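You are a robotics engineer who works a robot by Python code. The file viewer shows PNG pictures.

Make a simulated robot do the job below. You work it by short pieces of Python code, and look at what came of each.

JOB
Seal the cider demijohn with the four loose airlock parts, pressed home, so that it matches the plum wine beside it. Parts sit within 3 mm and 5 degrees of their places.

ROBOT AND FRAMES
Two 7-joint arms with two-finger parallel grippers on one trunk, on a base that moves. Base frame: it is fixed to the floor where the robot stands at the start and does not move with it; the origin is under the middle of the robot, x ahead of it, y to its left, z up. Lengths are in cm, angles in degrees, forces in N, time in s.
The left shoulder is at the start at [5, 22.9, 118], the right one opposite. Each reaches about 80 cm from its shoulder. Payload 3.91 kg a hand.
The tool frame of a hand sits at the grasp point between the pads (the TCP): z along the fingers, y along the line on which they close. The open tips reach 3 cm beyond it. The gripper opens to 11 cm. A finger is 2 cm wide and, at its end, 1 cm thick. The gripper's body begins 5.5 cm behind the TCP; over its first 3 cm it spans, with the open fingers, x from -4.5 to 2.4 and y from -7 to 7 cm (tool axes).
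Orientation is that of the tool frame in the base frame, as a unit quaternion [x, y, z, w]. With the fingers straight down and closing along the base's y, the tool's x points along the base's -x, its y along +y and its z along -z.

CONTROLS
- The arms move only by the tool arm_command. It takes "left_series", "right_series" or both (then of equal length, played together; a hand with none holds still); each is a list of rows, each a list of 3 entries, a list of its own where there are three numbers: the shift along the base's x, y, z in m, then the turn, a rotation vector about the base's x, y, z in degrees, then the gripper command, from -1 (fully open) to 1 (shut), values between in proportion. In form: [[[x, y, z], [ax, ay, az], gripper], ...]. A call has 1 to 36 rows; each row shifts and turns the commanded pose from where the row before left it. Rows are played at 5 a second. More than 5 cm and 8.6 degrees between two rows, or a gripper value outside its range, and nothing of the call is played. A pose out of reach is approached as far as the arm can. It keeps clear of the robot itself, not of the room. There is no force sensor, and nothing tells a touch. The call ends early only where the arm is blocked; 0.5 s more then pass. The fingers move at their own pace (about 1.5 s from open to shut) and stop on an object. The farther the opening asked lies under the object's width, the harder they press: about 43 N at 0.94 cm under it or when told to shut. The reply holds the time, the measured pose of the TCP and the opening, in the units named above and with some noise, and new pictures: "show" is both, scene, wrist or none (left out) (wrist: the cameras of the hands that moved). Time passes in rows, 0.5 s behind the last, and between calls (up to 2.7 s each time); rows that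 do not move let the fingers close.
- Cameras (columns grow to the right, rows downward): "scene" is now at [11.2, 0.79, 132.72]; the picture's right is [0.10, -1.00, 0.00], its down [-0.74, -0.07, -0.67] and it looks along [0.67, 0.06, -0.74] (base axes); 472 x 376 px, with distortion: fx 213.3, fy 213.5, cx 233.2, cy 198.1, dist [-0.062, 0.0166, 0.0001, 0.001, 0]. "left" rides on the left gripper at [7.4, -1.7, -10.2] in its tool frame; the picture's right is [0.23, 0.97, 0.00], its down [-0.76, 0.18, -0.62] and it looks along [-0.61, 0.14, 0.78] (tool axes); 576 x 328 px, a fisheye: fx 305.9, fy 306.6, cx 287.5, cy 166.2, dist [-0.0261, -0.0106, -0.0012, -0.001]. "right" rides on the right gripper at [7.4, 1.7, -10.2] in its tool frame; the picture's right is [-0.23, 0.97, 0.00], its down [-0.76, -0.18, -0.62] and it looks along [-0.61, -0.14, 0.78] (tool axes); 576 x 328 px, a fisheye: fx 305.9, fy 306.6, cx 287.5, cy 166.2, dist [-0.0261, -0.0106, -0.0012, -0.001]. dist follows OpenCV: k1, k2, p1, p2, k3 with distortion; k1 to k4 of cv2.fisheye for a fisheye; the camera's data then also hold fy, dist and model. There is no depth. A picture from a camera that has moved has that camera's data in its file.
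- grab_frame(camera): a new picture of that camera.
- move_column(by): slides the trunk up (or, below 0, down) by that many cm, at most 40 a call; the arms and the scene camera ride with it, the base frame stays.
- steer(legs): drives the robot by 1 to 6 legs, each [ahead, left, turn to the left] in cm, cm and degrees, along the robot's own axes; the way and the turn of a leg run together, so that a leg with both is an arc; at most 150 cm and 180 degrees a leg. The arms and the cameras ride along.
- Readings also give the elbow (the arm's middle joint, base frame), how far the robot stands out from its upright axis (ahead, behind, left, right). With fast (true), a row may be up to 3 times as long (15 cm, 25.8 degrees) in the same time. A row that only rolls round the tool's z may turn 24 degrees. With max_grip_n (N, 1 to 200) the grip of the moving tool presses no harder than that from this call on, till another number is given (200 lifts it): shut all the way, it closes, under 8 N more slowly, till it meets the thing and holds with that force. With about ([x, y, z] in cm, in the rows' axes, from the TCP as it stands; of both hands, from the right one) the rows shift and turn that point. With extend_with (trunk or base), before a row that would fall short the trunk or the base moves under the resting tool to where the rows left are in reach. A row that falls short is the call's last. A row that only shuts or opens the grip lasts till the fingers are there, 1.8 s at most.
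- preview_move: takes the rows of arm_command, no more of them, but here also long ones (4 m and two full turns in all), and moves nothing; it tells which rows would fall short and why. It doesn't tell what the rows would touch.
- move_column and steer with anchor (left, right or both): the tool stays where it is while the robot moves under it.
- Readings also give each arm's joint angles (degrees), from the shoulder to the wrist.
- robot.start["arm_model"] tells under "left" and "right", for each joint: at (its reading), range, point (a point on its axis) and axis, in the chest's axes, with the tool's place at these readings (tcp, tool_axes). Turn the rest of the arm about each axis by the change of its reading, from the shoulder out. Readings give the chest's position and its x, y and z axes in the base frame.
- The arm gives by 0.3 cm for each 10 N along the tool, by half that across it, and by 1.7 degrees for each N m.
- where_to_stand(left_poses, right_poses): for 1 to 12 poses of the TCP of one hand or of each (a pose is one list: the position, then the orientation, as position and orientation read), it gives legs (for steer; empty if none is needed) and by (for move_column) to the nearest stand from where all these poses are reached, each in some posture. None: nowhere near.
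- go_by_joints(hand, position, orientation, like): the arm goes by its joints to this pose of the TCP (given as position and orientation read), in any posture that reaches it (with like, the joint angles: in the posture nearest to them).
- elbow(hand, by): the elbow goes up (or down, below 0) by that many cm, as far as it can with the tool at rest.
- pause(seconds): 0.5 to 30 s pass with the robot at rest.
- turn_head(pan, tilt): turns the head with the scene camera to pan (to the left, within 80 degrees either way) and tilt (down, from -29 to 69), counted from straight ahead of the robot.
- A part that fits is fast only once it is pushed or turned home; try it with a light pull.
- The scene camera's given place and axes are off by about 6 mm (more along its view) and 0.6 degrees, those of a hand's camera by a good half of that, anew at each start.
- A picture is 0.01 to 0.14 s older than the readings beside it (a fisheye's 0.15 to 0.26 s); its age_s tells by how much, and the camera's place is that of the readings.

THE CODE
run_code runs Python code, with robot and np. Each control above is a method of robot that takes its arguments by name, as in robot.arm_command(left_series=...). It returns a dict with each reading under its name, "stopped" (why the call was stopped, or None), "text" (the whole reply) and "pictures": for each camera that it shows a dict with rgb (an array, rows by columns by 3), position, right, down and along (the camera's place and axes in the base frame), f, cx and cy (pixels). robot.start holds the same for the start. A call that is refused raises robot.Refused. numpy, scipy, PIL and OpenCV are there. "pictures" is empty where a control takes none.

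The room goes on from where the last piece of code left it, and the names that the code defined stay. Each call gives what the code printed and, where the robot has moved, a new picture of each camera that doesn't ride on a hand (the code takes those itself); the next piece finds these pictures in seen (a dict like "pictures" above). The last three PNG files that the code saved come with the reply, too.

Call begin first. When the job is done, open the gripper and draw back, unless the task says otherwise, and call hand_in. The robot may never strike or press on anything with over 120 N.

Request:
begin()

```text
The code runs in /workdir/runs/start0.
clock: 0.0
left_position: [36.07, 20.78, 106.92]
left_orientation: [-0.001, 1.0, 0.0, 0.001]
left_opening: 11.01
left_joint angles: [113.3, 56.4, -100.1, 124.0, 105.8, -90.7, 66.7]
left_elbow: [22.06, 47.4, 124.96]
right_position: [50.33, -20.42, 108.31]
right_orientation: [0.001, 1.0, 0.0, 0.0]
right_opening: 11.02
right_joint angles: [90.4, 39.3, -73.5, 89.0, -89.9, 106.7, -130.3]
right_elbow: [30.12, -41.05, 118.71]
trunk travel left (down, up): [-40.0, 10.3]
robot x, y, heading: [-0.07, 0.15, -0.1]
stands out: [55.1, 29.5, 53.8, 48.1]
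chest position: [-0.06, 0.08, 117.95]
chest axes: [[1.0, 0.0, 0.0], [0.0, 1.0, 0.0], [0.0, 0.0, 1.0]]
head pan, tilt: [5.5, 47.7]
at 0 s; pictures: scene
```

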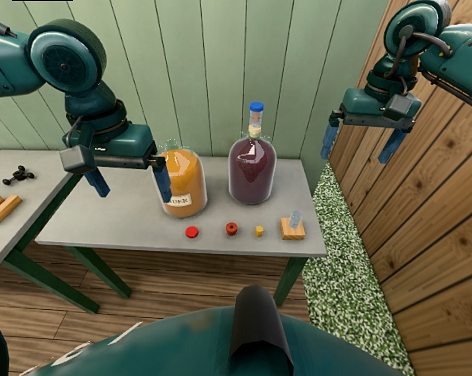

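```python
from PIL import Image
import cv2, json
def sv(p,name,scale=1):
    im=Image.fromarray(p['rgb'])
    if scale!=1: im=im.resize((int(im.width*scale),int(im.height*scale)),Image.LANCZOS)
    im.save(name)
print({k:v for k,v in robot.start.items() if k not in('pictures','text')})
for c in ['scene','left','right']:
    r=robot.grab_frame(camera=c)
    p=r['pictures'][c]
    print({k:v for k,v in p.items() if k!='rgb'})
    sv(p,c+'.png',3 if c=='scene' else 2)
```

```text
{'stopped': None, 'clock': 0.0, 'left_position': [36.07, 20.78, 106.92], 'left_orientation': [-0.001, 1.0, 0.0, 0.001], 'left_opening': 11.01, 'left_joint angles': [113.3, 56.4, -100.1, 124.0, 105.8, -90.7, 66.7], 'left_elbow': [22.06, 47.4, 124.96], 'right_position': [50.33, -20.42, 108.31], 'right_orientation': [0.001, 1.0, 0.0, 0.0], 'right_opening': 11.02, 'right_joint angles': [90.4, 39.3, -73.5, 89.0, -89.9, 106.7, -130.3], 'right_elbow': [30.12, -41.05, 118.71], 'trunk travel left (down, up)': [-40.0, 10.3], 'robot x, y, heading': [-0.07, 0.15, -0.1], 'stands out': [55.1, 29.5, 53.8, 48.1], 'chest position': [-0.06, 0.08, 117.95], 'chest axes': [[1.0, 0.0, 0.0], [0.0, 1.0, 0.0], [0.0, 0.0, 1.0]], 'head pan, tilt': [5.5, 47.7], 'arm_model': {'left': {'at': [113.3, 56.37, -100.12, 124.04, 105.81, -90.7, 66.7], 'range': [[-66.0, 170.0], [-23.0, 147.0], [-147.0, 147.0], [2.0, 144.0], [-164.0, 164.0], [-115.0, 115.0], [-172.0, 172.0]], 'point': [[5.0, 16.46, 0.0], [5.0, 22.9, 0.0], [9.73, 30.64, 2.04], [22.41, 47.62, 7.12], [27.98, 39.58, 7.78], [36.08, 20.85, 8.03], [36.08, 20.85, 2.53]], 'axis': [[0.0, -1.0, 0.0], [-0.3955, 0.0, 0.9184], [-0.5087, -0.8326, -0.2191], [0.255, 0.0973, -0.962], [-0.3966, 0.9179, -0.0123], [-0.918, -0.3967, -0.0002], [-0.0002, 0.0001, 1.0]], 'slides': [False, False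, False, False, False, False, False], 'tcp': [36.08, 20.85, -10.97], 'tool_axes': [[-1.0, -0.0012, -0.0002], [-0.0012, 1.0, -0.0001], [0.0002, -0.0001, -1.0]]}, 'right': {'at': [90.41, 39.34, -73.55, 89.01, -89.95, 106.72, -130.26], 'range': [[-66.0, 170.0], [-23.0, 147.0], [-147.0, 147.0], [2.0, 144.0], [-164.0, 164.0], [-115.0, 115.0], [-172.0, 172.0]], 'point': [[5.0, -16.46, 0.0], [5.0, -22.9, 0.0], [12.19, -28.8, 0.05], [30.19, -41.07, 0.75], [37.66, -35.35, 3.51], [50.29, -20.45, 9.38], [50.29, -20.44, 3.88]], 'axis': [[0.0, -1.0, 0.0], [0.0072, 0.0, -1.0], [0.7733, -0.634, 0.0056], [-0.1865, -0.219, 0.9577], [0.6193, 0.7306, 0.2877], [-0.7629, 0.6465, 0.0003], [-0.0002, 0.0002, -1.0]], 'slides': [False, False, False, False, False, False, False], 'tcp': [50.29, -20.44, -9.62], 'tool_axes': [[-1.0, 0.0004, 0.0002], [0.0004, 1.0, 0.0002], [-0.0002, 0.0002, -1.0]]}}}
{'position': array([ 11.2 ,   0.79, 132.72]), 'right': array([ 0.0955, -0.9954,  0.    ]), 'down': array([-0.736 , -0.0706, -0.6732]), 'along': array([ 0.6702,  0.0643, -0.7394]), 'f': 213.3, 'cx': 233.2, 'cy': 198.1, 'fy': 213.5, 'dist': array([-0.062 ,  0.0166,  0.0001,  0.001 ,  0.    ]), 'model': 'radial', 'age_s': 0.043}
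{'position': array([ 28.69,  19.05, 117.21]), 'right': array([-2.306e-01,  9.731e-01,  2.000e-04]), 'down': array([0.7616, 0.1804, 0.6225]), 'along': array([ 0.6057,  0.1437, -0.7826]), 'f': 305.9, 'cx': 287.5, 'cy': 166.2, 'fy': 306.6, 'dist': array([-0.0261, -0.0106, -0.0012, -0.001 ]), 'model': 'fisheye', 'age_s': 0.198}
{'position': array([ 42.93, -18.63, 118.46]), 'right': array([2.290e-01, 9.735e-01, 3.000e-04]), 'down': array([ 0.7613, -0.1792,  0.6231]), 'along': array([ 0.6066, -0.1426, -0.7821]), 'f': 305.9, 'cx': 287.5, 'cy': 166.2, 'fy': 306.6, 'dist': array([-0.0261, -0.0106, -0.0012, -0.001 ]), 'model': 'fisheye', 'age_s': 0.229}
at 0 s; pictures: scene.png, left.png, right.png
```

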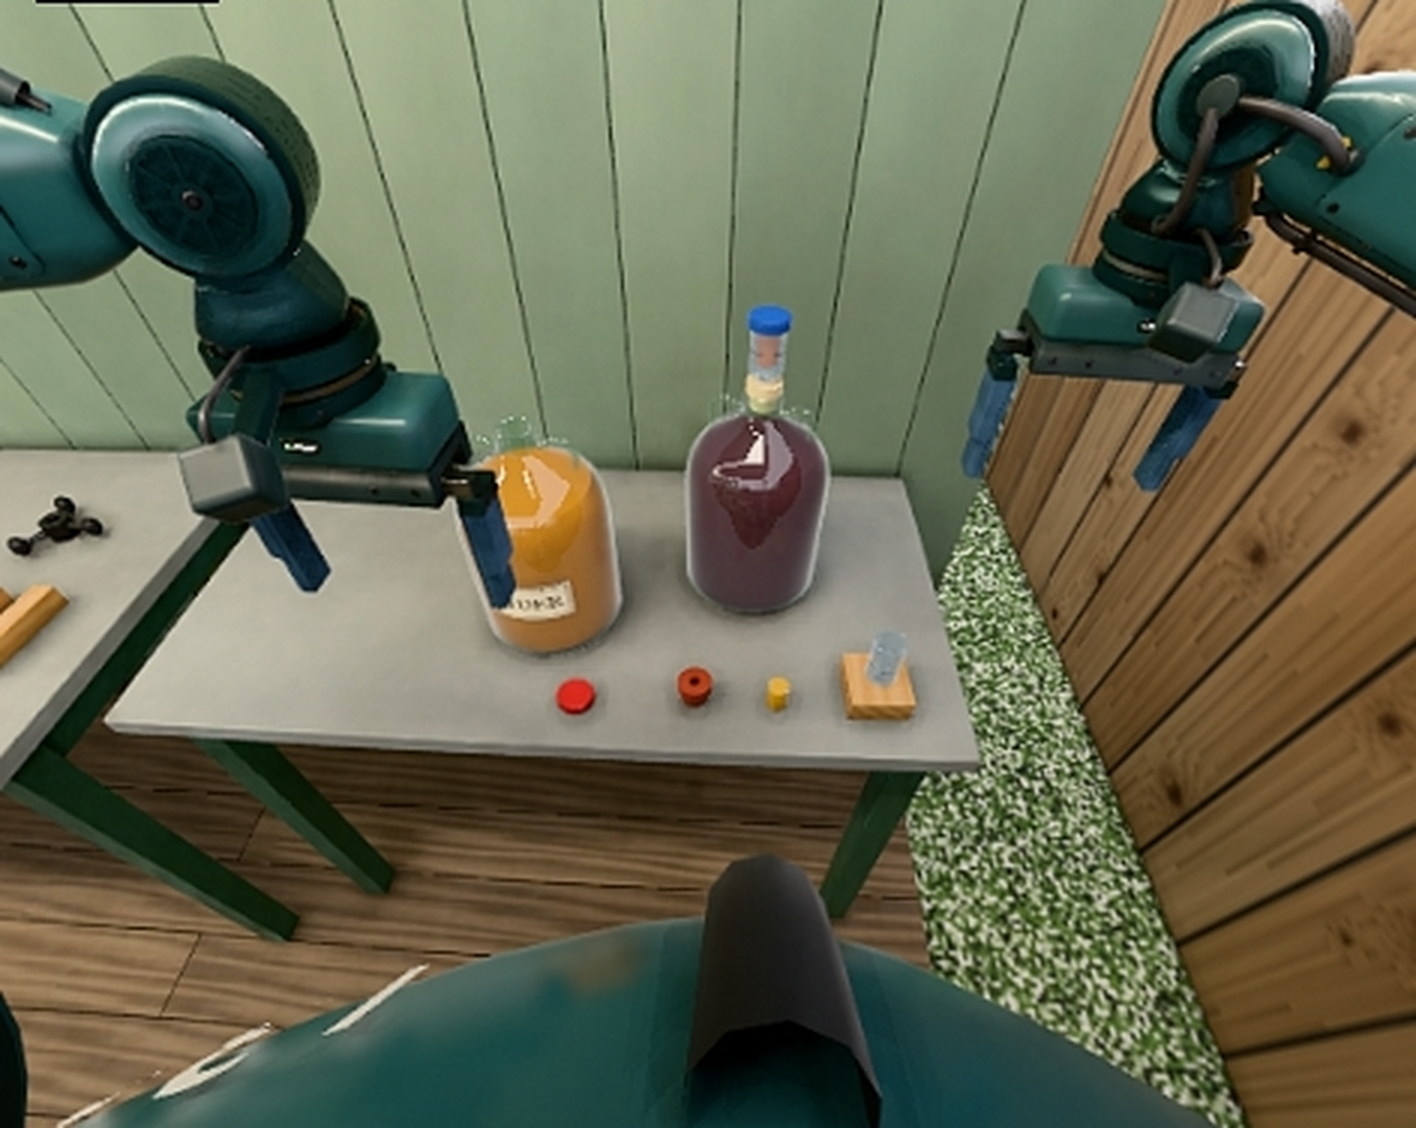

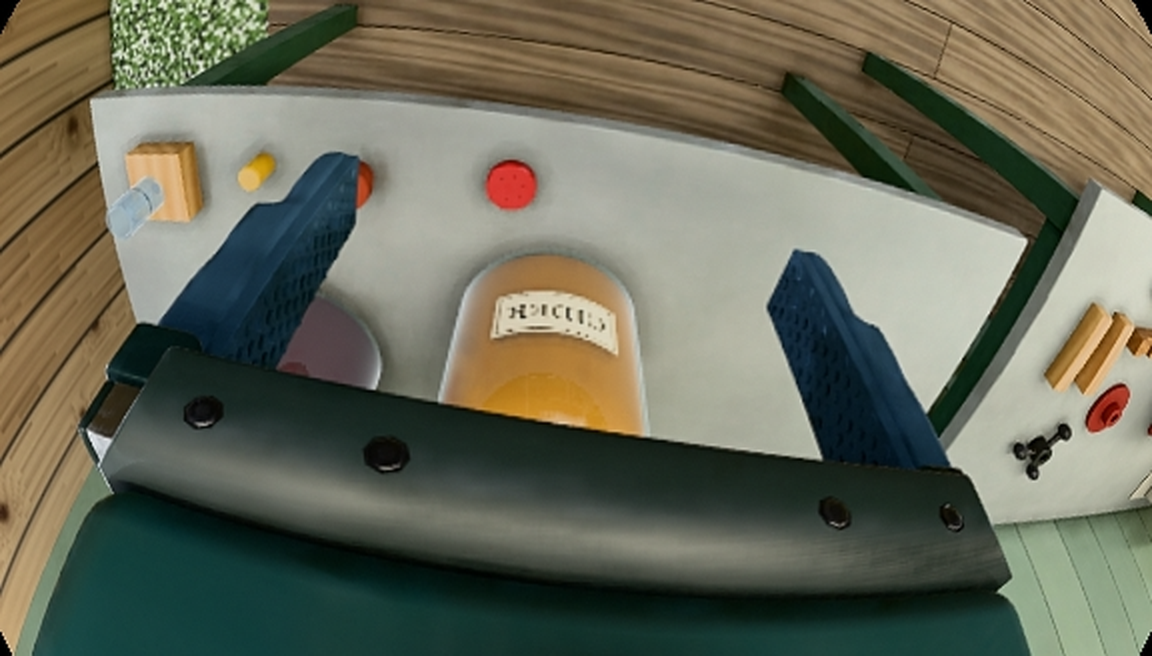

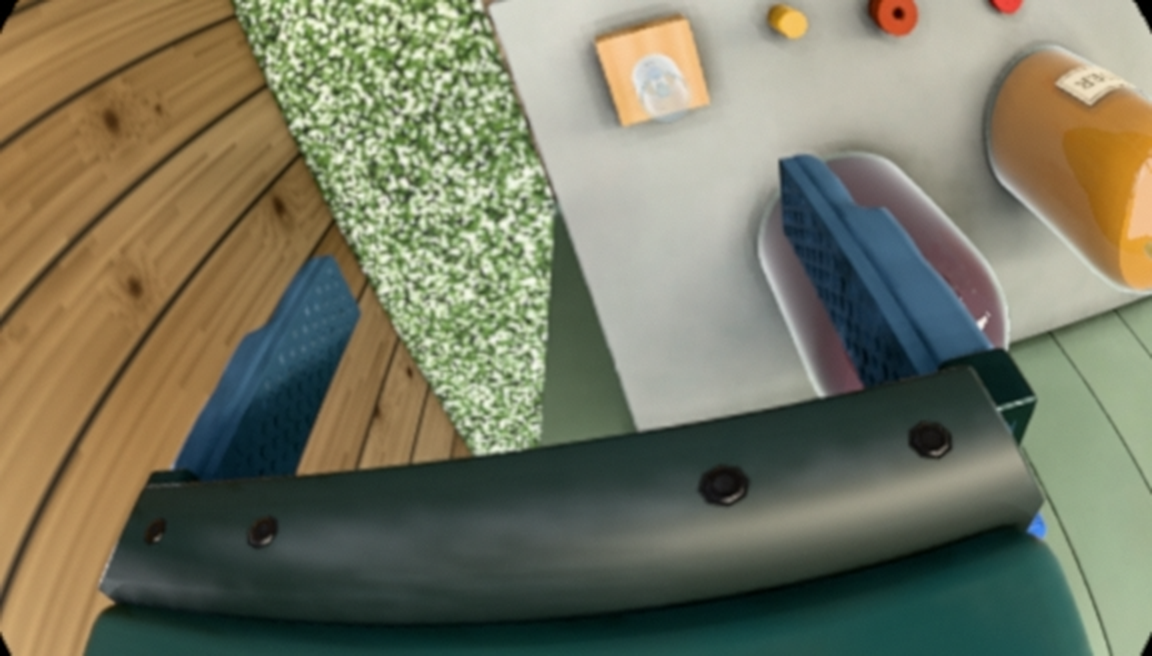

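```python
from scipy.spatial.transform import Rotation as R
from scipy.optimize import least_squares
def Kof(p): return np.array([[p['f'],0,p['cx']],[0,p['fy'],p['cy']],[0,0,1.]])
def Rof(p):
    M=np.array([p['right'],p['down'],p['along']],float).T
    u,s,vt=np.linalg.svd(M); return u@vt
def ray(p,u,v):
    pt=np.array([[[u,v]]],float)
    if p['model']=='fisheye': n=cv2.fisheye.undistortPoints(pt,Kof(p),np.array(p['dist'],float))
    else: n=cv2.undistortPointsIter(pt,Kof(p),np.array(p['dist'],float),None,None,(3,100,1e-9))
    d=Rof(p)@np.array([n[0,0,0],n[0,0,1],1]); return np.array(p['position'],float),d/np.linalg.norm(d)
def proj(p,X):
    X=np.atleast_2d(np.array(X,float)); Xc=(X-p['position'])@Rof(p)
    if p['model']=='fisheye':
        r=np.hypot(Xc[:,0],Xc[:,1]); th=np.arctan2(r,Xc[:,2]); k=p['dist']
        td=th*(1+k[0]*th**2+k[1]*th**4+k[2]*th**6+k[3]*th**8); s=td/np.maximum(r,1e-12)
        o=np.c_[p['f']*Xc[:,0]*s+p['cx'],p['fy']*Xc[:,1]*s+p['cy']]
    else:
        o=cv2.projectPoints(Xc.reshape(-1,1,3),np.zeros(3),np.zeros(3),Kof(p),np.array(p['dist'],float))[0].reshape(-1,2)
    return o if len(o)>1 else o[0]
def tri(obs):
    A=np.zeros((3,3));b=np.zeros(3)
    for p,u,v in obs:
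        o,d=ray(p,u,v); M=np.eye(3)-np.outer(d,d); A+=M;b+=M@o
    X=np.linalg.solve(A,b)
    return X,[np.round(proj(p,X)-[u,v],1) for p,u,v in obs]
def onz(p,u,v,z):
    o,d=ray(p,u,v); return o+d*(z-o[2])/d[2]
def grab(c): return robot.grab_frame(camera=c)['pictures'][c]
S0,L0,R0=grab('scene'),grab('left'),grab('right')
def q(u,v,s): return ((u+.5)/s-.5,(v+.5)/s-.5)
print('cap',tri([(S0,*q(575,694,3)),(L0,*q(511,186,2))]))
print('bung',tri([(S0,*q(695,681,3)),(R0,*q(898,13,2))]))
print('float',tri([(S0,*q(778,686,3)),(L0,*q(250,178,2)),(R0,*q(793,25,2))]))
print('table corner',tri([(S0,*q(979,762,3)),(L0,*q(90,100,2)),(R0,*q(490,5,2))]))
print('table corner2',tri([(S0,*q(105,720,3)),(L0,*q(1027,238,2))]))
print('body top',tri([(S0,*q(889,642,3)),(L0,*q(119,222,2)),(R0,*q(664,100,2))]))
```

```text
cap (array([50.15844494, 18.80893035, 71.72743744]), [array([ 0.2, -0.2]), array([ 0.4, -0.5])])
bung (array([52.69002989,  5.4563033 , 72.51876844]), [array([-0.1, -0.2]), array([-0.4, -0.3])])
float (array([52.95202867, -4.07539592, 72.68148621]), [array([ 0.3, -0.6]), array([ 0.8, -0. ]), array([-0.5, -1. ])])
table corner (array([ 47.6125773 , -26.6843281 ,  69.05953427]), [array([ 0.2, -1.2]), array([ 0.9, -1.7]), array([-0.3, -0.2])])
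table corner2 (array([40.36892949, 70.433205  , 72.51979212]), [array([1.4, 0.4]), array([1.5, 0.9])])
body top (array([ 55.57537562, -15.53999339,  78.74135534]), [array([ 0.6, -0.6]), array([ 0.9, -0.1]), array([-0.1, -1.3])])
at 0 s; pictures: none, as the robot has not moved
```

```python
def crop(p,box,name,scale=6):
    im=Image.fromarray(p['rgb']).crop(box); im=im.resize((im.width*scale,im.height*scale),Image.BICUBIC); im.save(name)
crop(S0,(140,90,320,250),'a.png',7)
for n,(u,v) in dict(cider_front=(548,655),plum_front=(752,613),backR=(902,478),backL=(640,470)).items():
    print(n,onz(S0,*q(u,v,3),70))
for z in (95,100,105,110,115):
    print(z,onz(S0,*q(514,424,3),z),onz(S0,*q(764,385,3),z),onz(S0,*q(770,314,3),z))
print(robot.start['text'])
```

```text
cider_front [56.40771902 23.94220396 70.        ]
plum_front [65.60338764 -0.66849145 70.        ]
backR [ 96.4607453  -23.49402315  70.        ]
backL [94.39681938 18.63353412 70.        ]
95 [68.09579699 26.28322418 95.        ] [ 7.85758588e+01 -5.35413300e-02  9.50000000e+01] [97.58872002 -0.35708584 95.        ]
100 [ 60.5539363   22.90395268 100.        ] [6.96448065e+01 5.82748590e-02 1.00000000e+02] [ 86.13740506  -0.20503311 100.        ]
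105 [ 53.01207562  19.52468118 105.        ] [ 60.71375414   0.17009105 105.        ] [ 7.46860901e+01 -5.29803690e-02  1.05000000e+02]
110 [ 45.47021494  16.14540969 110.        ] [ 51.78270181   0.28190724 110.        ] [6.32347752e+01 9.90723671e-02 1.10000000e+02]
115 [ 37.92835426  12.76613819 115.        ] [ 42.85164947   0.39372343 115.        ] [ 51.7834602   0.2511251 115.       ]
clock: 0.0
left_position: [36.07, 20.78, 106.92]
left_orientation: [-0.001, 1.0, 0.0, 0.001]
left_opening: 11.01
left_joint angles: [113.3, 56.4, -100.1, 124.0, 105.8, -90.7, 66.7]
left_elbow: [22.06, 47.4, 124.96]
right_position: [50.33, -20.42, 108.31]
right_orientation: [0.001, 1.0, 0.0, 0.0]
right_opening: 11.02
right_joint angles: [90.4, 39.3, -73.5, 89.0, -89.9, 106.7, -130.3]
right_elbow: [30.12, -41.05, 118.71]
trunk travel left (down, up): [-40.0, 10.3]
robot x, y, heading: [-0.07, 0.15, -0.1]
stands out: [55.1, 29.5, 53.8, 48.1]
chest position: [-0.06, 0.08, 117.95]
chest axes: [[1.0, 0.0, 0.0], [0.0, 1.0, 0.0], [0.0, 0.0, 1.0]]
head pan, tilt: [5.5, 47.7]
at 0 s; pictures: a.png
```

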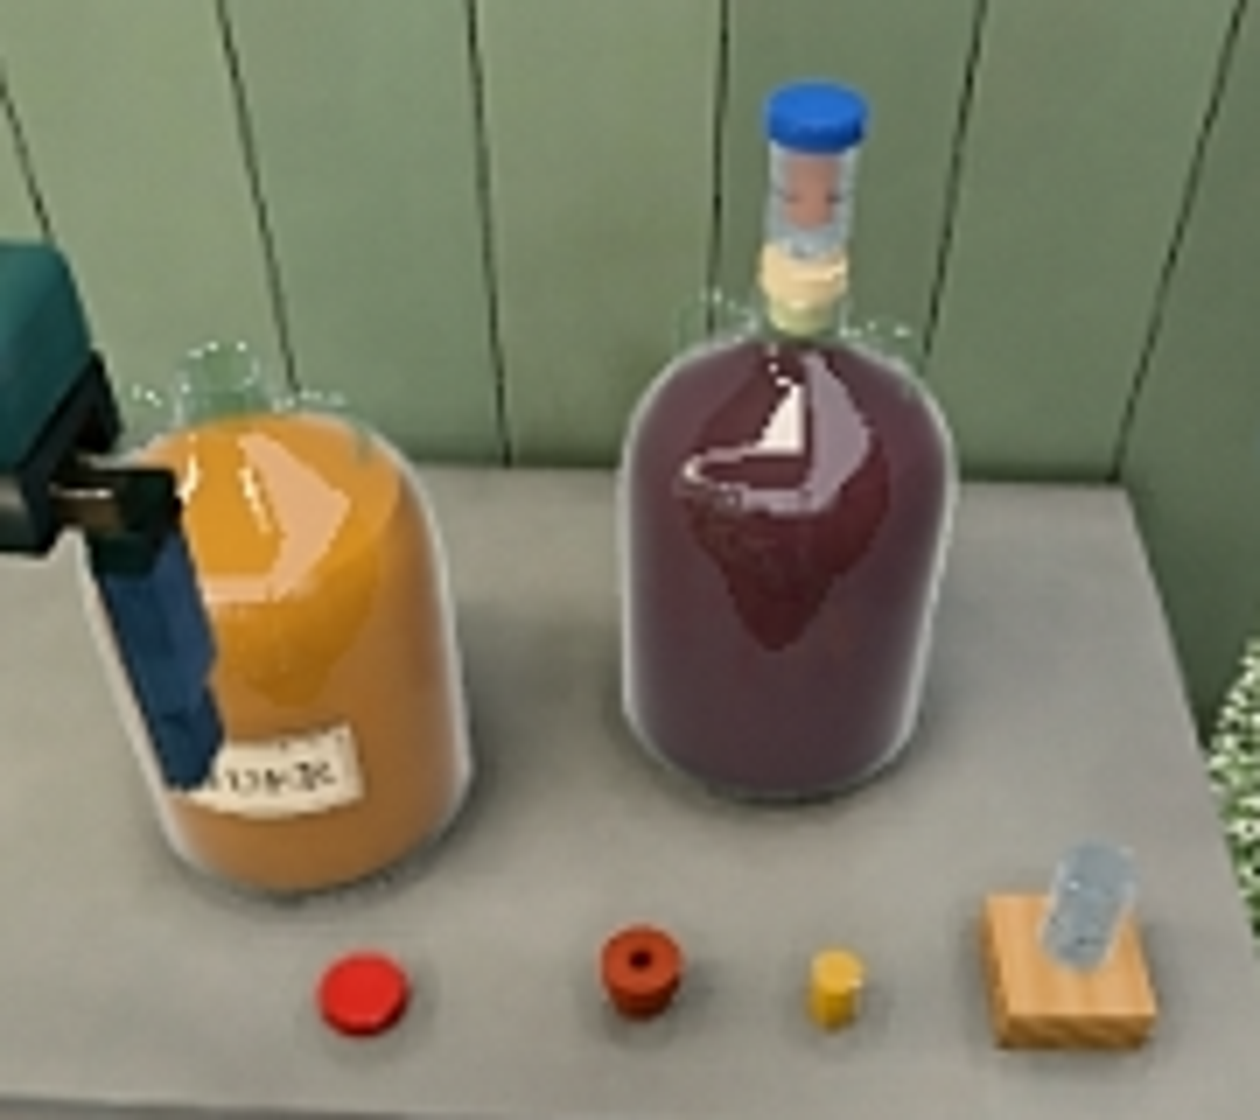

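```python
qd=[0,1,0,0]
P=[[64.5,24.5,99]+qd,[64.5,24.5,116]+qd,[50,19,71]+qd,[52.7,5.5,72]+qd,[53,-4,72]+qd,[55.5,-15.5,77]+qd]
try:
    r=robot.where_to_stand(left_poses=P); print(r['text'])
except Exception as e: print(e)
r=robot.where_to_stand(left_poses=P[:5]); print(r['text'])
r=robot.where_to_stand(left_poses=P[:2]); print(r['text'])
r=robot.where_to_stand(left_poses=P[2:]); print(r['text'])
```

```text
legs: [[15.0, -7.5, 0.0], [0.0, 0.0, -15.0]]
by: 0.0
legs: [[15.0, -7.5, 0.0]]
by: 0.0
legs: [[15.0, 0.0, 0.0]]
by: 0.0
legs: [[15.0, -15.0, 0.0]]
by: 0.0
at 0 s; pictures: scene
```

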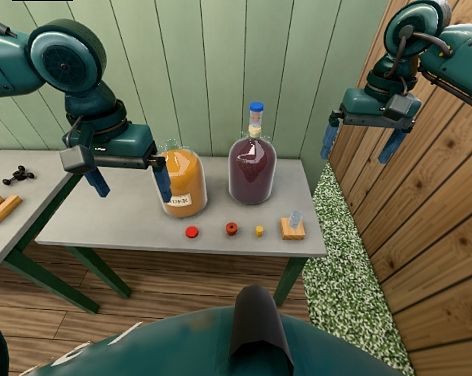

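```python
for n,(u,v) in dict(w1=(988,482),w2=(1245,1125),legR=(835,918),legL=(380,892),leg3=(285,938)).items():
    print(n,onz(S0,*q(u,v,3),0))
print(onz(S0,*q(979,762,3),70),onz(S0,*q(105,720,3),70))
r=robot.turn_head(pan=-50,tilt=50); sv(r['pictures']['scene'],'a.png',2)
r=robot.turn_head(pan=0,tilt=69); sv(r['pictures']['scene'],'b.png',2)
r=robot.turn_head(pan=5,tilt=45)
```

```text
w1 [192.57159263 -79.81400664   0.        ]
w2 [ 22.42207491 -88.2898662    0.        ]
legR [ 49.54682845 -21.76121991   0.        ]
legL [45.0537192  68.89703942  0.        ]
leg3 [34.5221252  84.00004065  0.        ]
[ 46.62237106 -26.11511328  70.        ] [41.70140204 73.98704064 70.        ]
at 5 s; pictures: scene, a.png, b.png
```

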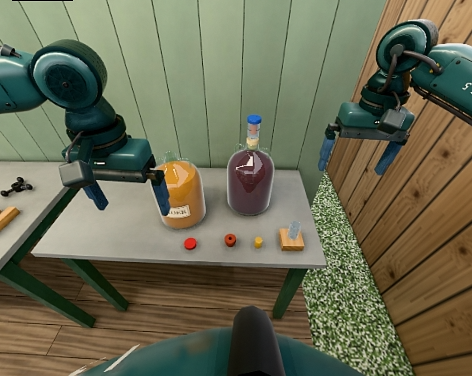

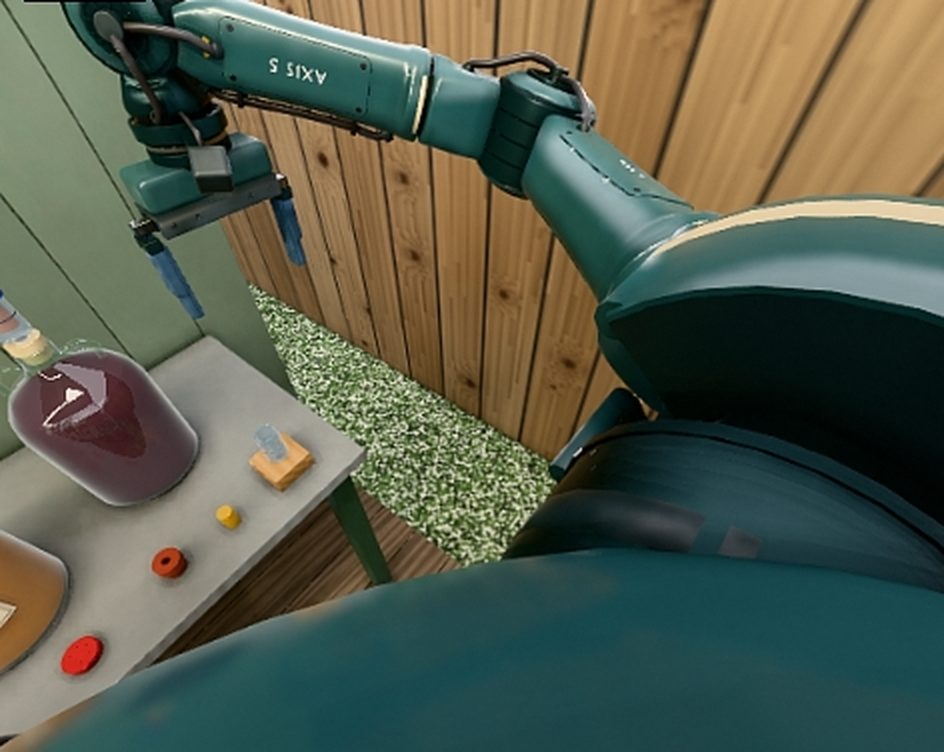

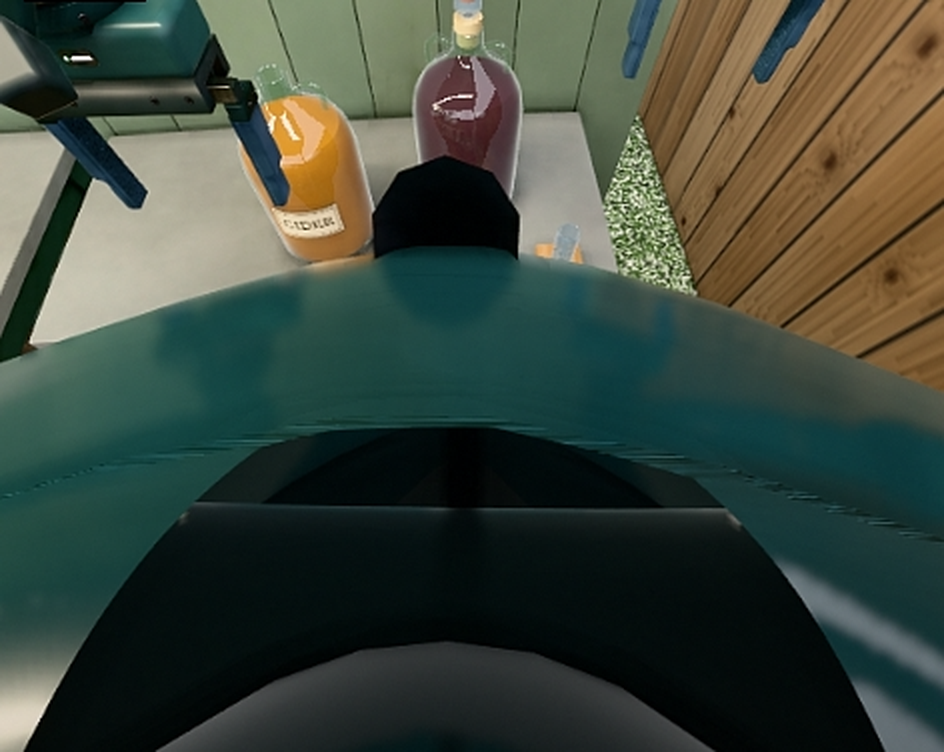

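```python
r=robot.steer(legs=[[13,0,0]]); print(r['text'])
last=r
def pose(h,r=None):
    r=r or last
    return np.array(r[h+'_position'],float),R.from_quat(r[h+'_orientation'])
def rd():
    global last
    last=robot.grab_frame(camera='scene'); return last
r=robot.grab_frame(camera='left'); print(r.keys())
```

```text
clock: 6.1
left_position: [49.07, 20.98, 106.94]
left_orientation: [-0.002, 1.0, 0.0, 0.001]
left_opening: 11.01
left_joint angles: [113.3, 56.4, -100.1, 124.0, 105.8, -90.7, 66.7]
left_elbow: [35.1, 47.47, 125.15]
right_position: [63.3, -20.23, 108.23]
right_orientation: [0.0, 1.0, 0.0, 0.0]
right_opening: 11.02
right_joint angles: [90.4, 39.3, -73.5, 89.0, -90.0, 106.7, -130.3]
right_elbow: [43.28, -41.03, 118.75]
trunk travel left (down, up): [-40.0, 10.3]
robot x, y, heading: [13.09, -0.07, 0.2]
stands out: [55.1, 29.5, 53.8, 48.1]
chest position: [13.09, -0.01, 117.96]
chest axes: [[1.0, 0.0024, -0.0005], [-0.0024, 1.0, 0.0], [0.0005, 0.0, 1.0]]
head pan, tilt: [5.0, 45.1]
dict_keys(['stopped', 'text', 'taken', 'pictures'])
at 6 s; pictures: scene
```

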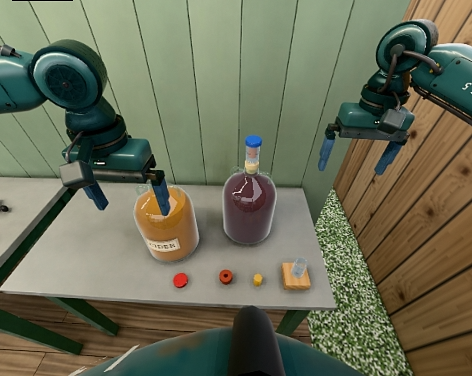

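```python
G={'left':-1.,'right':-1.}
DOWN=R.from_quat([0,1,0,0])
def rd():
    global last
    last=robot.pause(seconds=0.5); return last
def info(h):
    p,Rr=pose(h); e=(Rr*DOWN.inv()).as_rotvec(degrees=True)
    print(h,p,'rv',np.round(e,1),'open',last[h+'_opening'],'J',last[h+'_joint angles'],'stop',last['stopped'])
def rows_to(dp,drv,g,step=3.,astep=7.):
    n=max(1,int(np.ceil(max(np.linalg.norm(dp)/step,np.linalg.norm(drv)/astep))))
    return [[list(map(float,np.array(dp)/n/100)),list(map(float,np.array(drv)/n)),float(g)] for _ in range(n)]
def play(h,rows,**kw):
    global last
    for i in range(0,len(rows),36):
        last=robot.arm_command(**{h+'_series':rows[i:i+36]},**kw)
        if last['stopped']: print('STOPPED',last['stopped']); break
    return last
def rel(h,dp=(0,0,0),drv=(0,0,0),g=None,step=3.,astep=7.,**kw):
    if g is not None: G[h]=g
    return play(h,rows_to(dp,drv,G[h],step,astep),**kw)
def mv(h,p=None,rot=None,g=None,step=3.,astep=7.,**kw):
    p0,R0_=pose(h)
    dp=np.zeros(3) if p is None else np.array(p,float)-p0
    drv=np.zeros(3) if rot is None else (rot*R0_.inv()).as_rotvec(degrees=True)
    return rel(h,dp,drv,g,step,astep,**kw)
def prev(h,wps):
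    p0,R0_=pose(h); rows=[]
    for p,rot in wps:
        rows.append([list(map(float,(np.array(p)-p0)/100)),list(map(float,(rot*R0_.inv()).as_rotvec(degrees=True))),G[h]]); p0,R0_=np.array(p,float),rot
    print(robot.preview_move(**{h+'_series':rows})['text'])
def Rz(a): return R.from_euler('z',a,degrees=True)
def Ry(a): return R.from_euler('y',a,degrees=True)
def Rx(a): return R.from_euler('x',a,degrees=True)
SH={}
def shot(h,name,scale=2,save=True):
    rd(); p=dict(grab(h)); 
    if h!='scene': p['tcp'],p['R']=pose(h)
    p['cam']=h; SH[name]=p
    if save: sv(p,name+'.png',scale)
    return p
mv('left',[60,24.5,107],DOWN); info('left')
p=shot('left','n1'); print(p['position'],p['along'])
```

```text
left [ 60.08  24.49 107.01] rv [0.  0.2 0.1] open 11.01 J [108.7, 49.7, -101.0, 98.6, 102.5, -91.7, 47.8] stop None
[ 52.77  22.76 117.23] [ 0.6079  0.1424 -0.7812]
at 8 s; pictures: scene, n1.png
```

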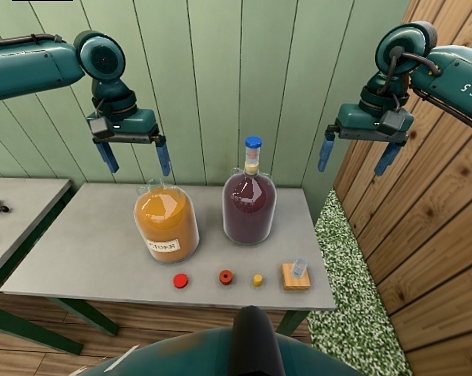

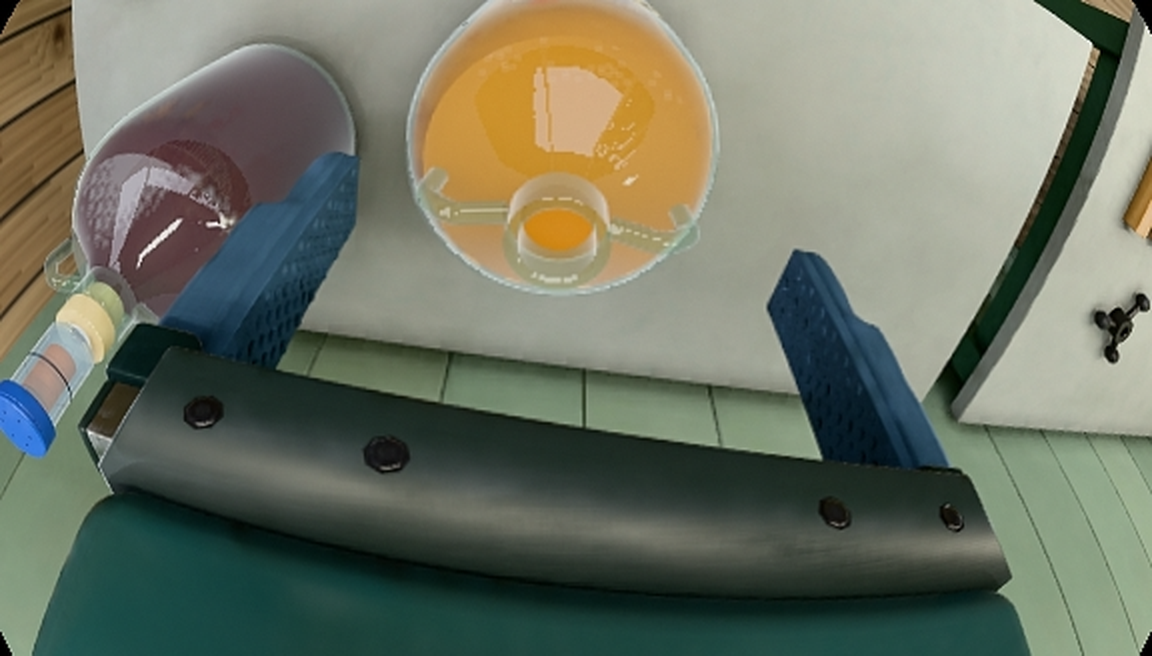

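```python
def ori(yaw=0,pitch=0): return Rz(yaw)*Ry(-pitch)*DOWN
mv('left',[66,24.5,106],ori(0,0)); info('left'); shot('left','n2')
mv('left',[58,24.5,104],ori(0,30)); info('left'); shot('left','n3')
mv('left',[58,20,109],ori(-10,40)); info('left')
prev('left',[([65,6,107],ori(-30,50))])
```

```text
left [ 66.02  24.36 106.1 ] rv [ 0.   0.  -0.5] open 11.01 J [104.7, 41.7, -100.3, 82.5, 100.9, -91.0, 39.5] stop None
left [ 57.97  24.53 104.22] rv [  0.1 -29.9   0. ] open 11.01 J [107.5, 64.2, -104.1, 127.3, 69.8, -73.6, 66.5] stop None
left [ 57.97  19.94 108.87] rv [ -3.7 -39.9  -9.6] open 11.01 J [112.2, 61.9, -101.7, 132.1, 67.1, -69.6, 65.8] stop None
every row is in reach
at 12 s; pictures: scene, n2.png, n3.png
```

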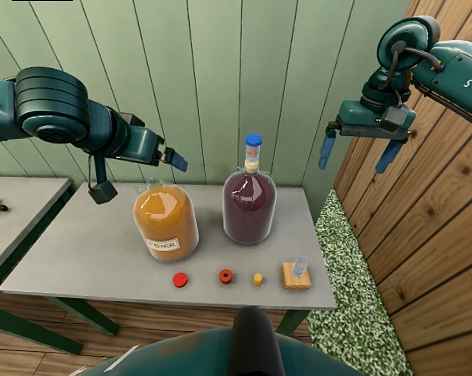

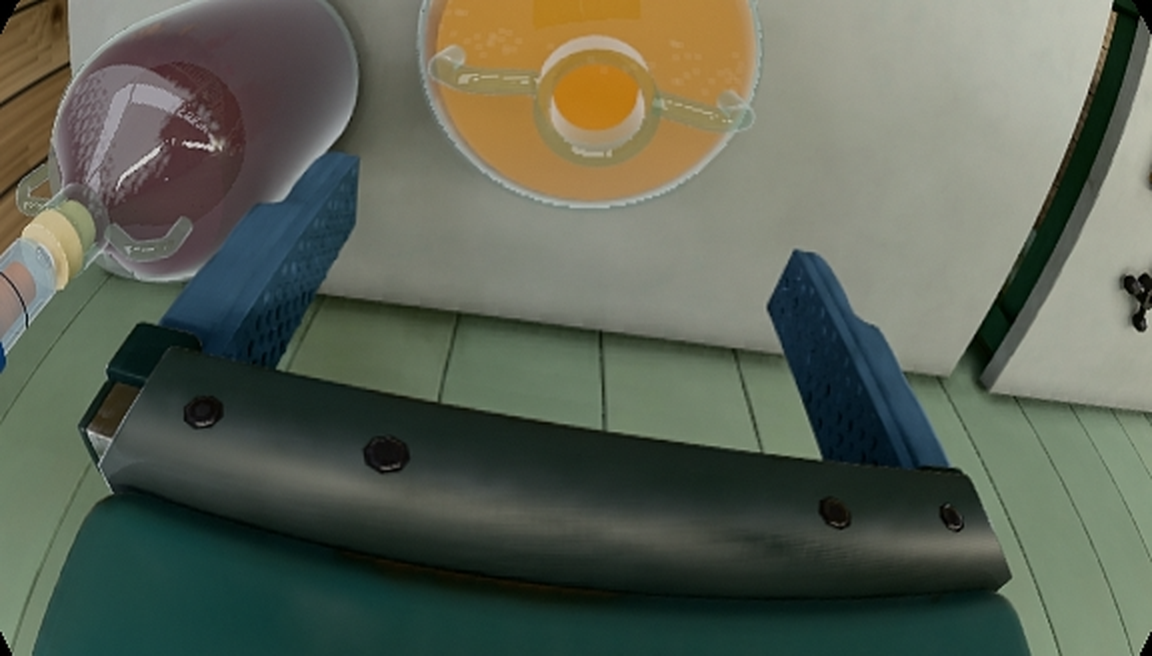

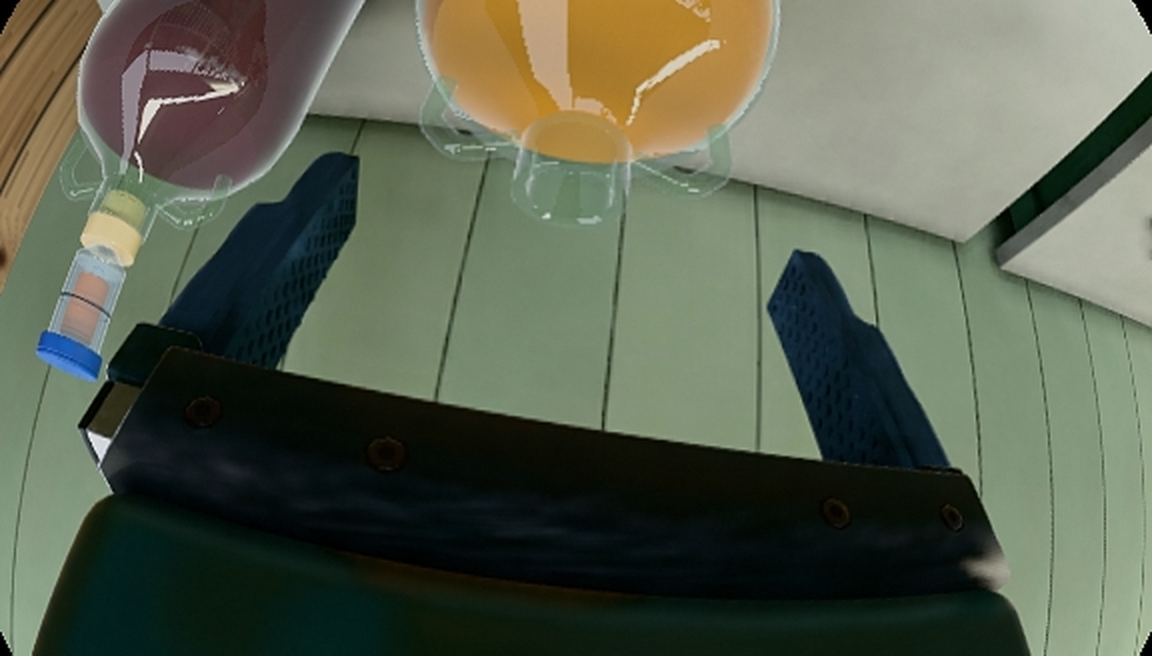

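```python
print('neck',tri([(SH['n1'],*q(556,243,2)),(SH['n2'],*q(595,107,2)),(SH['n3'],*q(567,193,2))]))
print('model cap top',tri([(SH['n1'],*q(18,424,2)),(SH['n3'],*q(68,362,2)),(S0,*q(770,314,3))]))
print('model bung',tri([(SH['n1'],*q(84,330,2)),(SH['n2'],*q(48,250,2)),(SH['n3'],*q(110,243,2)),(S0,*q(765,386,3))]))
```

```text
neck (array([64.48721333, 24.75502333, 96.59827505]), [array([ 0.5, -1.8]), array([-1.4,  1.2]), array([0.7, 1. ])])
model cap top (array([ 7.42836527e+01, -9.51370149e-02,  1.04897094e+02]), [array([0.2, 0.8]), array([-0.2,  1.8]), array([0.1, 0.9])])
model bung (array([ 7.40093340e+01, -3.97558510e-02,  9.74802897e+01]), [array([-0.1, -1.4]), array([0. , 2.2]), array([-0.5, -0.7]), array([-0.2, -0.1])])
at 12 s; pictures: none, as the robot has not moved
```

```python
mv('left',[66,6,106],ori(-35,50)); info('left'); p=shot('left','m1'); print(p['position'])
def view(p,X,name,half=5.,px=900,up=(0,0,1),ret=False):
    # rectified view looking at X, spanning +-half cm there, upright
    o=np.array(p['position']); f=np.array(X,float)-o; D=np.linalg.norm(f); f/=D
    r=np.cross(f,up); r/=np.linalg.norm(r); d=np.cross(f,r)
    a=(np.arange(px)-(px-1)/2)/(px/2)*half
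    A,B=np.meshgrid(a,a); Pt=np.array(X)[None,None]+A[...,None]*r+B[...,None]*d
    uv=proj(p,Pt.reshape(-1,3)).reshape(px,px,2).astype(np.float32)
    im=cv2.remap(p['rgb'],uv[...,0],uv[...,1],cv2.INTER_CUBIC)
    if name: Image.fromarray(im).save(name)
    return im if ret else None
view(p,[74.1,0,99.5],'a.png',7)
```

```text
left [ 66.11   6.08 105.94] rv [-15.  -48.5 -32.5] open 11.01 J [100.7, 40.6, -102.3, 112.8, 55.9, -45.5, 55.1] stop None
[ 54.71  11.83 106.66]
at 15 s; pictures: scene, m1.png, a.png
```

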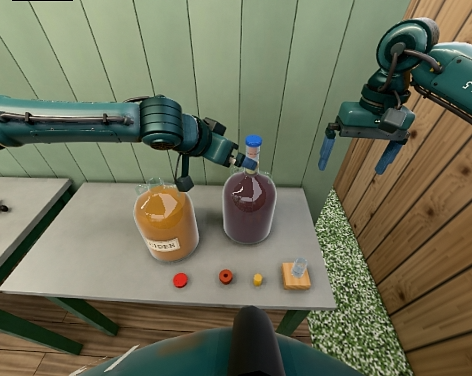

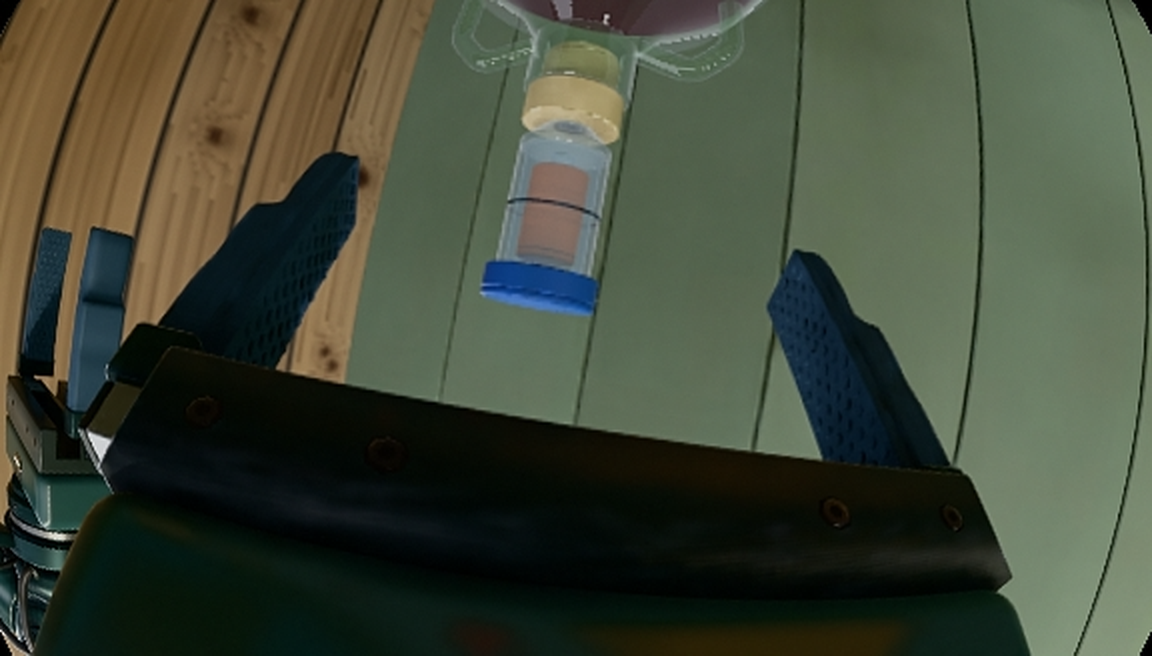

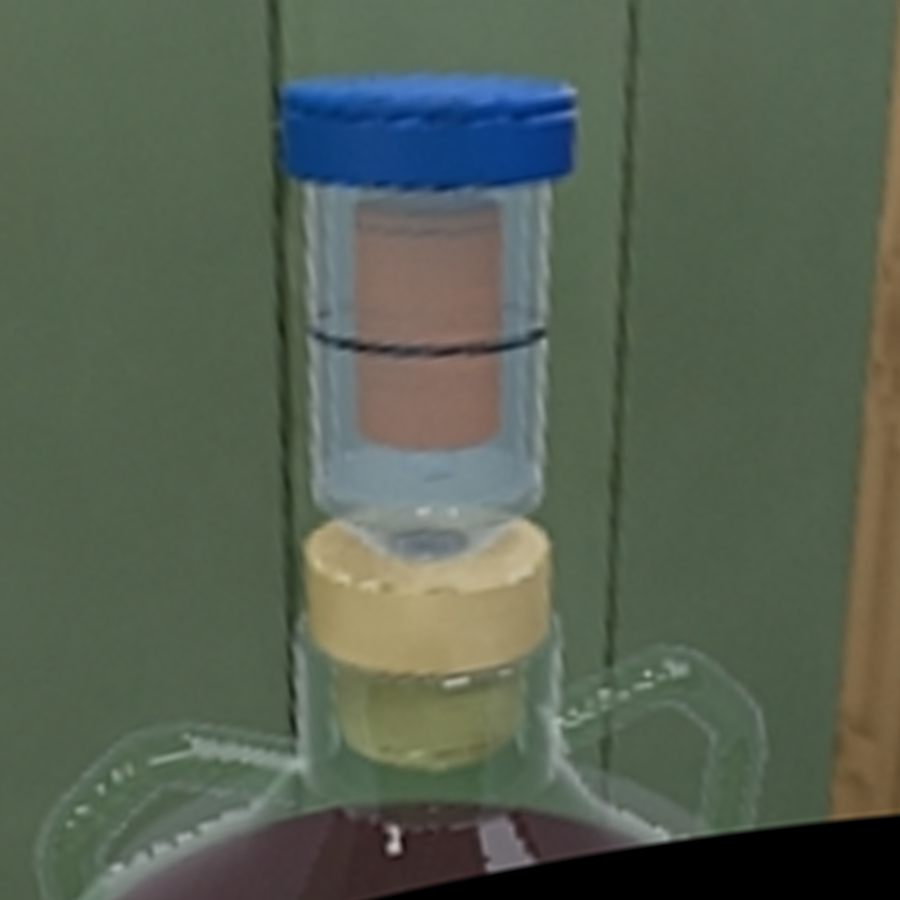

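```python
mv('left',[68,4.5,103.5],ori(-35,65)); info('left'); p=shot('left','m2',save=False); print(p['position'])
view(p,[74.1,0,100],'a.png',7)
mv('left',[65,3,104],ori(-15,60)); info('left'); p=shot('left','m3',save=False); print(p['position'])
view(p,[74.1,0,100],'b.png',7)
```

```text
left [ 67.87   4.59 103.55] rv [-19.9 -63.  -31.3] open 11.01 J [85.4, 41.2, -96.5, 112.2, 24.1, -39.0, 69.6] stop None
[ 56.84  10.18 101.07]
left [ 64.91   3.09 104.06] rv [ -8.2 -59.8 -13.5] open 11.01 J [84.4, 30.9, -92.9, 117.7, 23.4, -72.7, 83.6] stop None
[ 52.45   4.59 102.54]
at 18 s; pictures: scene, a.png, b.png
```

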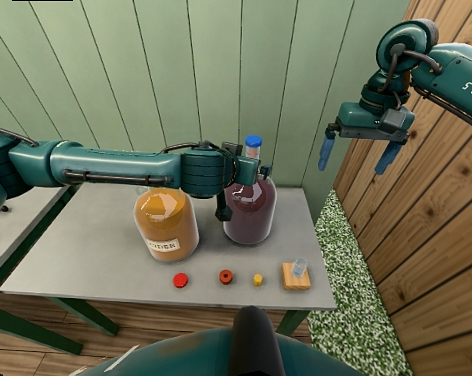

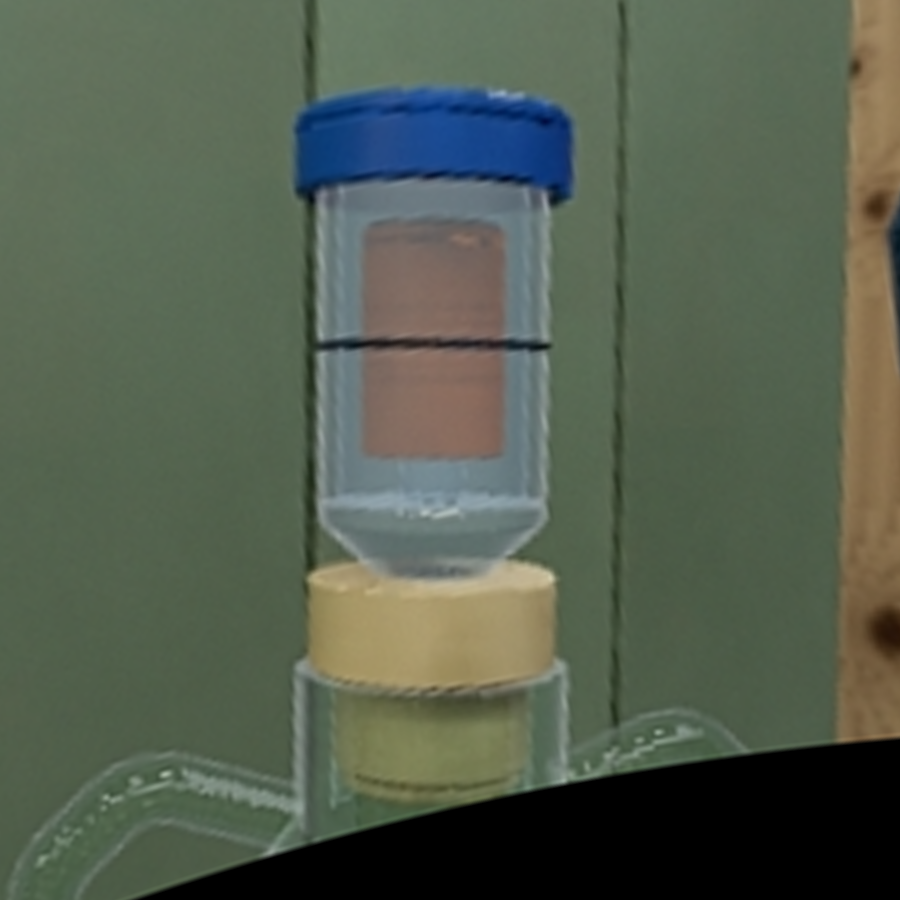

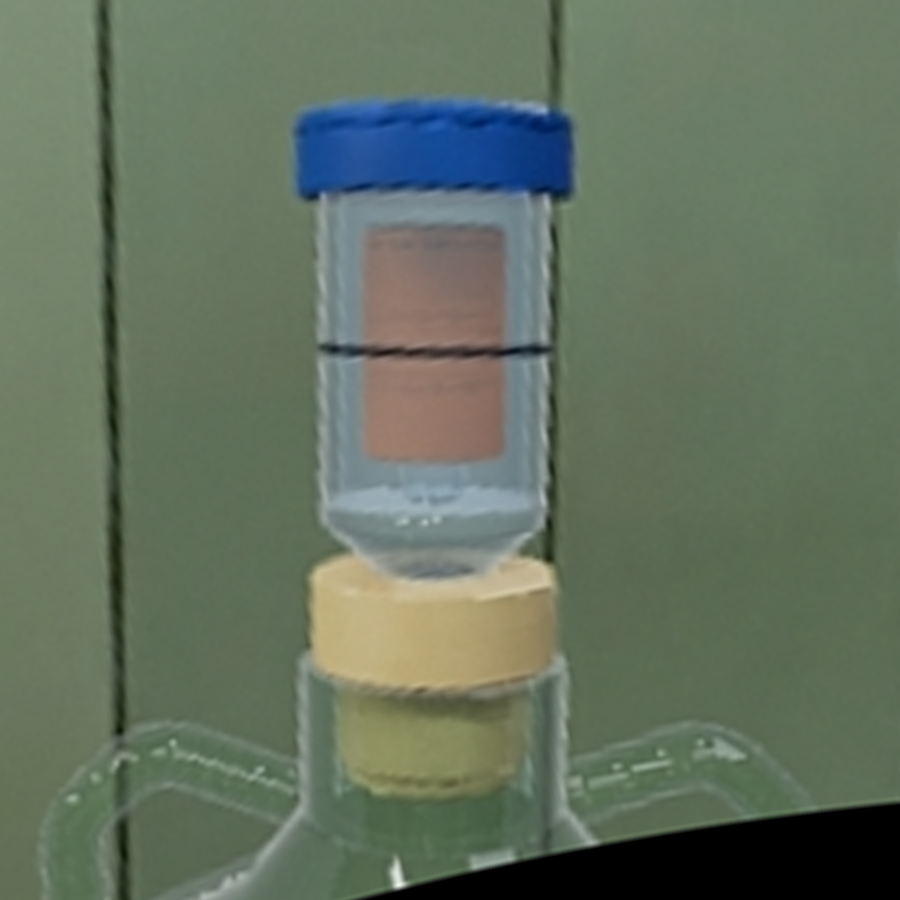

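```python
mv('left',[55,5,107],ori(-15,30))
mv('left',[50,5,100],ori(0,0)); info('left')
mv('left',[48,5.5,84],ori(0,0)); info('left'); print(last['left_elbow']); p=shot('left','p1')
```

```text
left [50.08  5.16 99.92] rv [ 0.3  0.2 -0.1] open 11.01 J [88.3, 26.0, -85.4, 113.3, 90.5, -94.5, 87.0] stop None
left [47.71  5.11 84.05] rv [ 0.  -0.3  0.2] open 11.01 J [72.2, 25.6, -99.0, 111.9, 68.4, -81.0, 89.5] stop None
[45.49, 34.58, 108.37]
at 23 s; pictures: scene, p1.png
```

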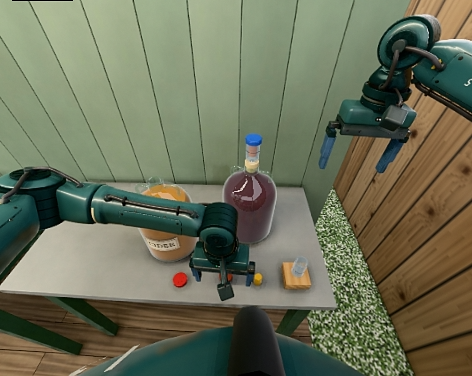

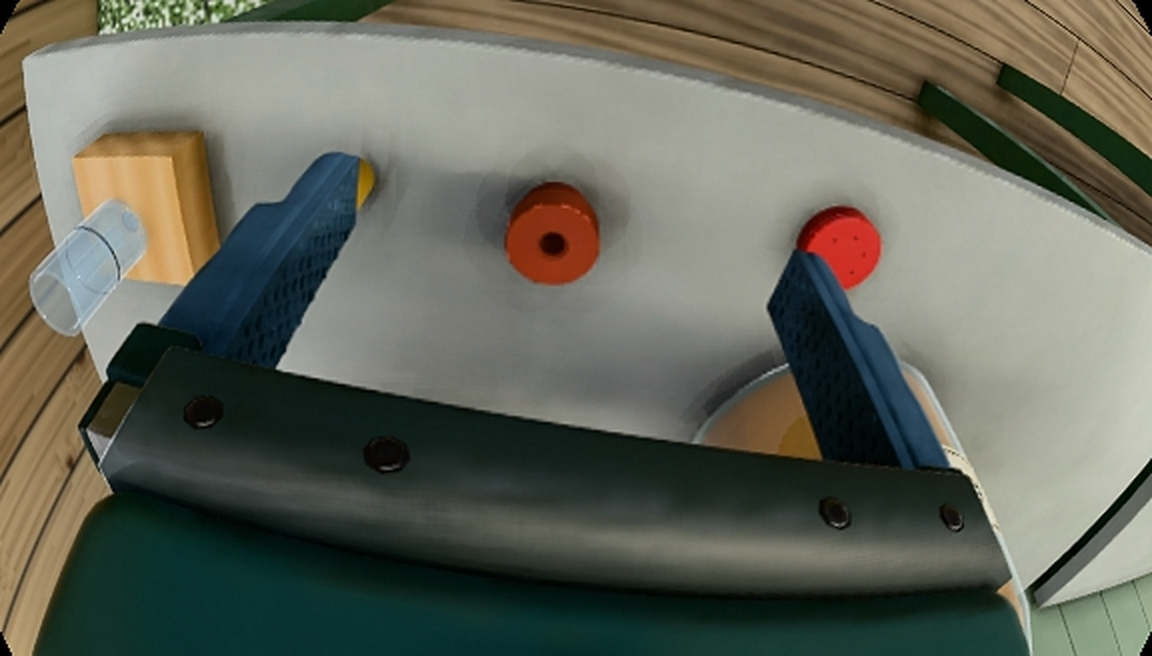

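```python
for i in range(4):
    rd(); print(last['left_position'],last['left_orientation'])
p=SH['p1']; print(p['R'].inv().apply(p['position']-p['tcp']), np.round(p['R'].inv().as_matrix()@Rof(p),4))
V={'p2':([52,3,82],ori(0,0)),'p3':([50,1,80],ori(30,0)),'p4':([51,3,82],ori(60,0)),'p5':([49,6,81],ori(-35,0)),'p6':([47,1,79],ori(0,25))}
for k,(pp,o) in V.items(): prev('left',[(pp,o)])
```

```text
[47.72, 5.16, 84.1] [-0.002, 1.0, -0.001, 0.002]
[47.72, 5.16, 84.09] [-0.002, 1.0, -0.001, 0.002]
[47.72, 5.16, 84.09] [-0.002, 1.0, -0.001, 0.002]
[47.71, 5.16, 84.09] [-0.002, 1.0, -0.001, 0.002]
[  7.3370499   -1.82071166 -10.07576339] [[ 2.276e-01 -7.606e-01 -6.080e-01]
 [ 9.738e-01  1.777e-01  1.422e-01]
 [-2.000e-04 -6.244e-01  7.811e-01]]
every row is in reach
every row is in reach
every row is in reach
every row is in reach
every row is in reach
at 25 s; pictures: scene
```

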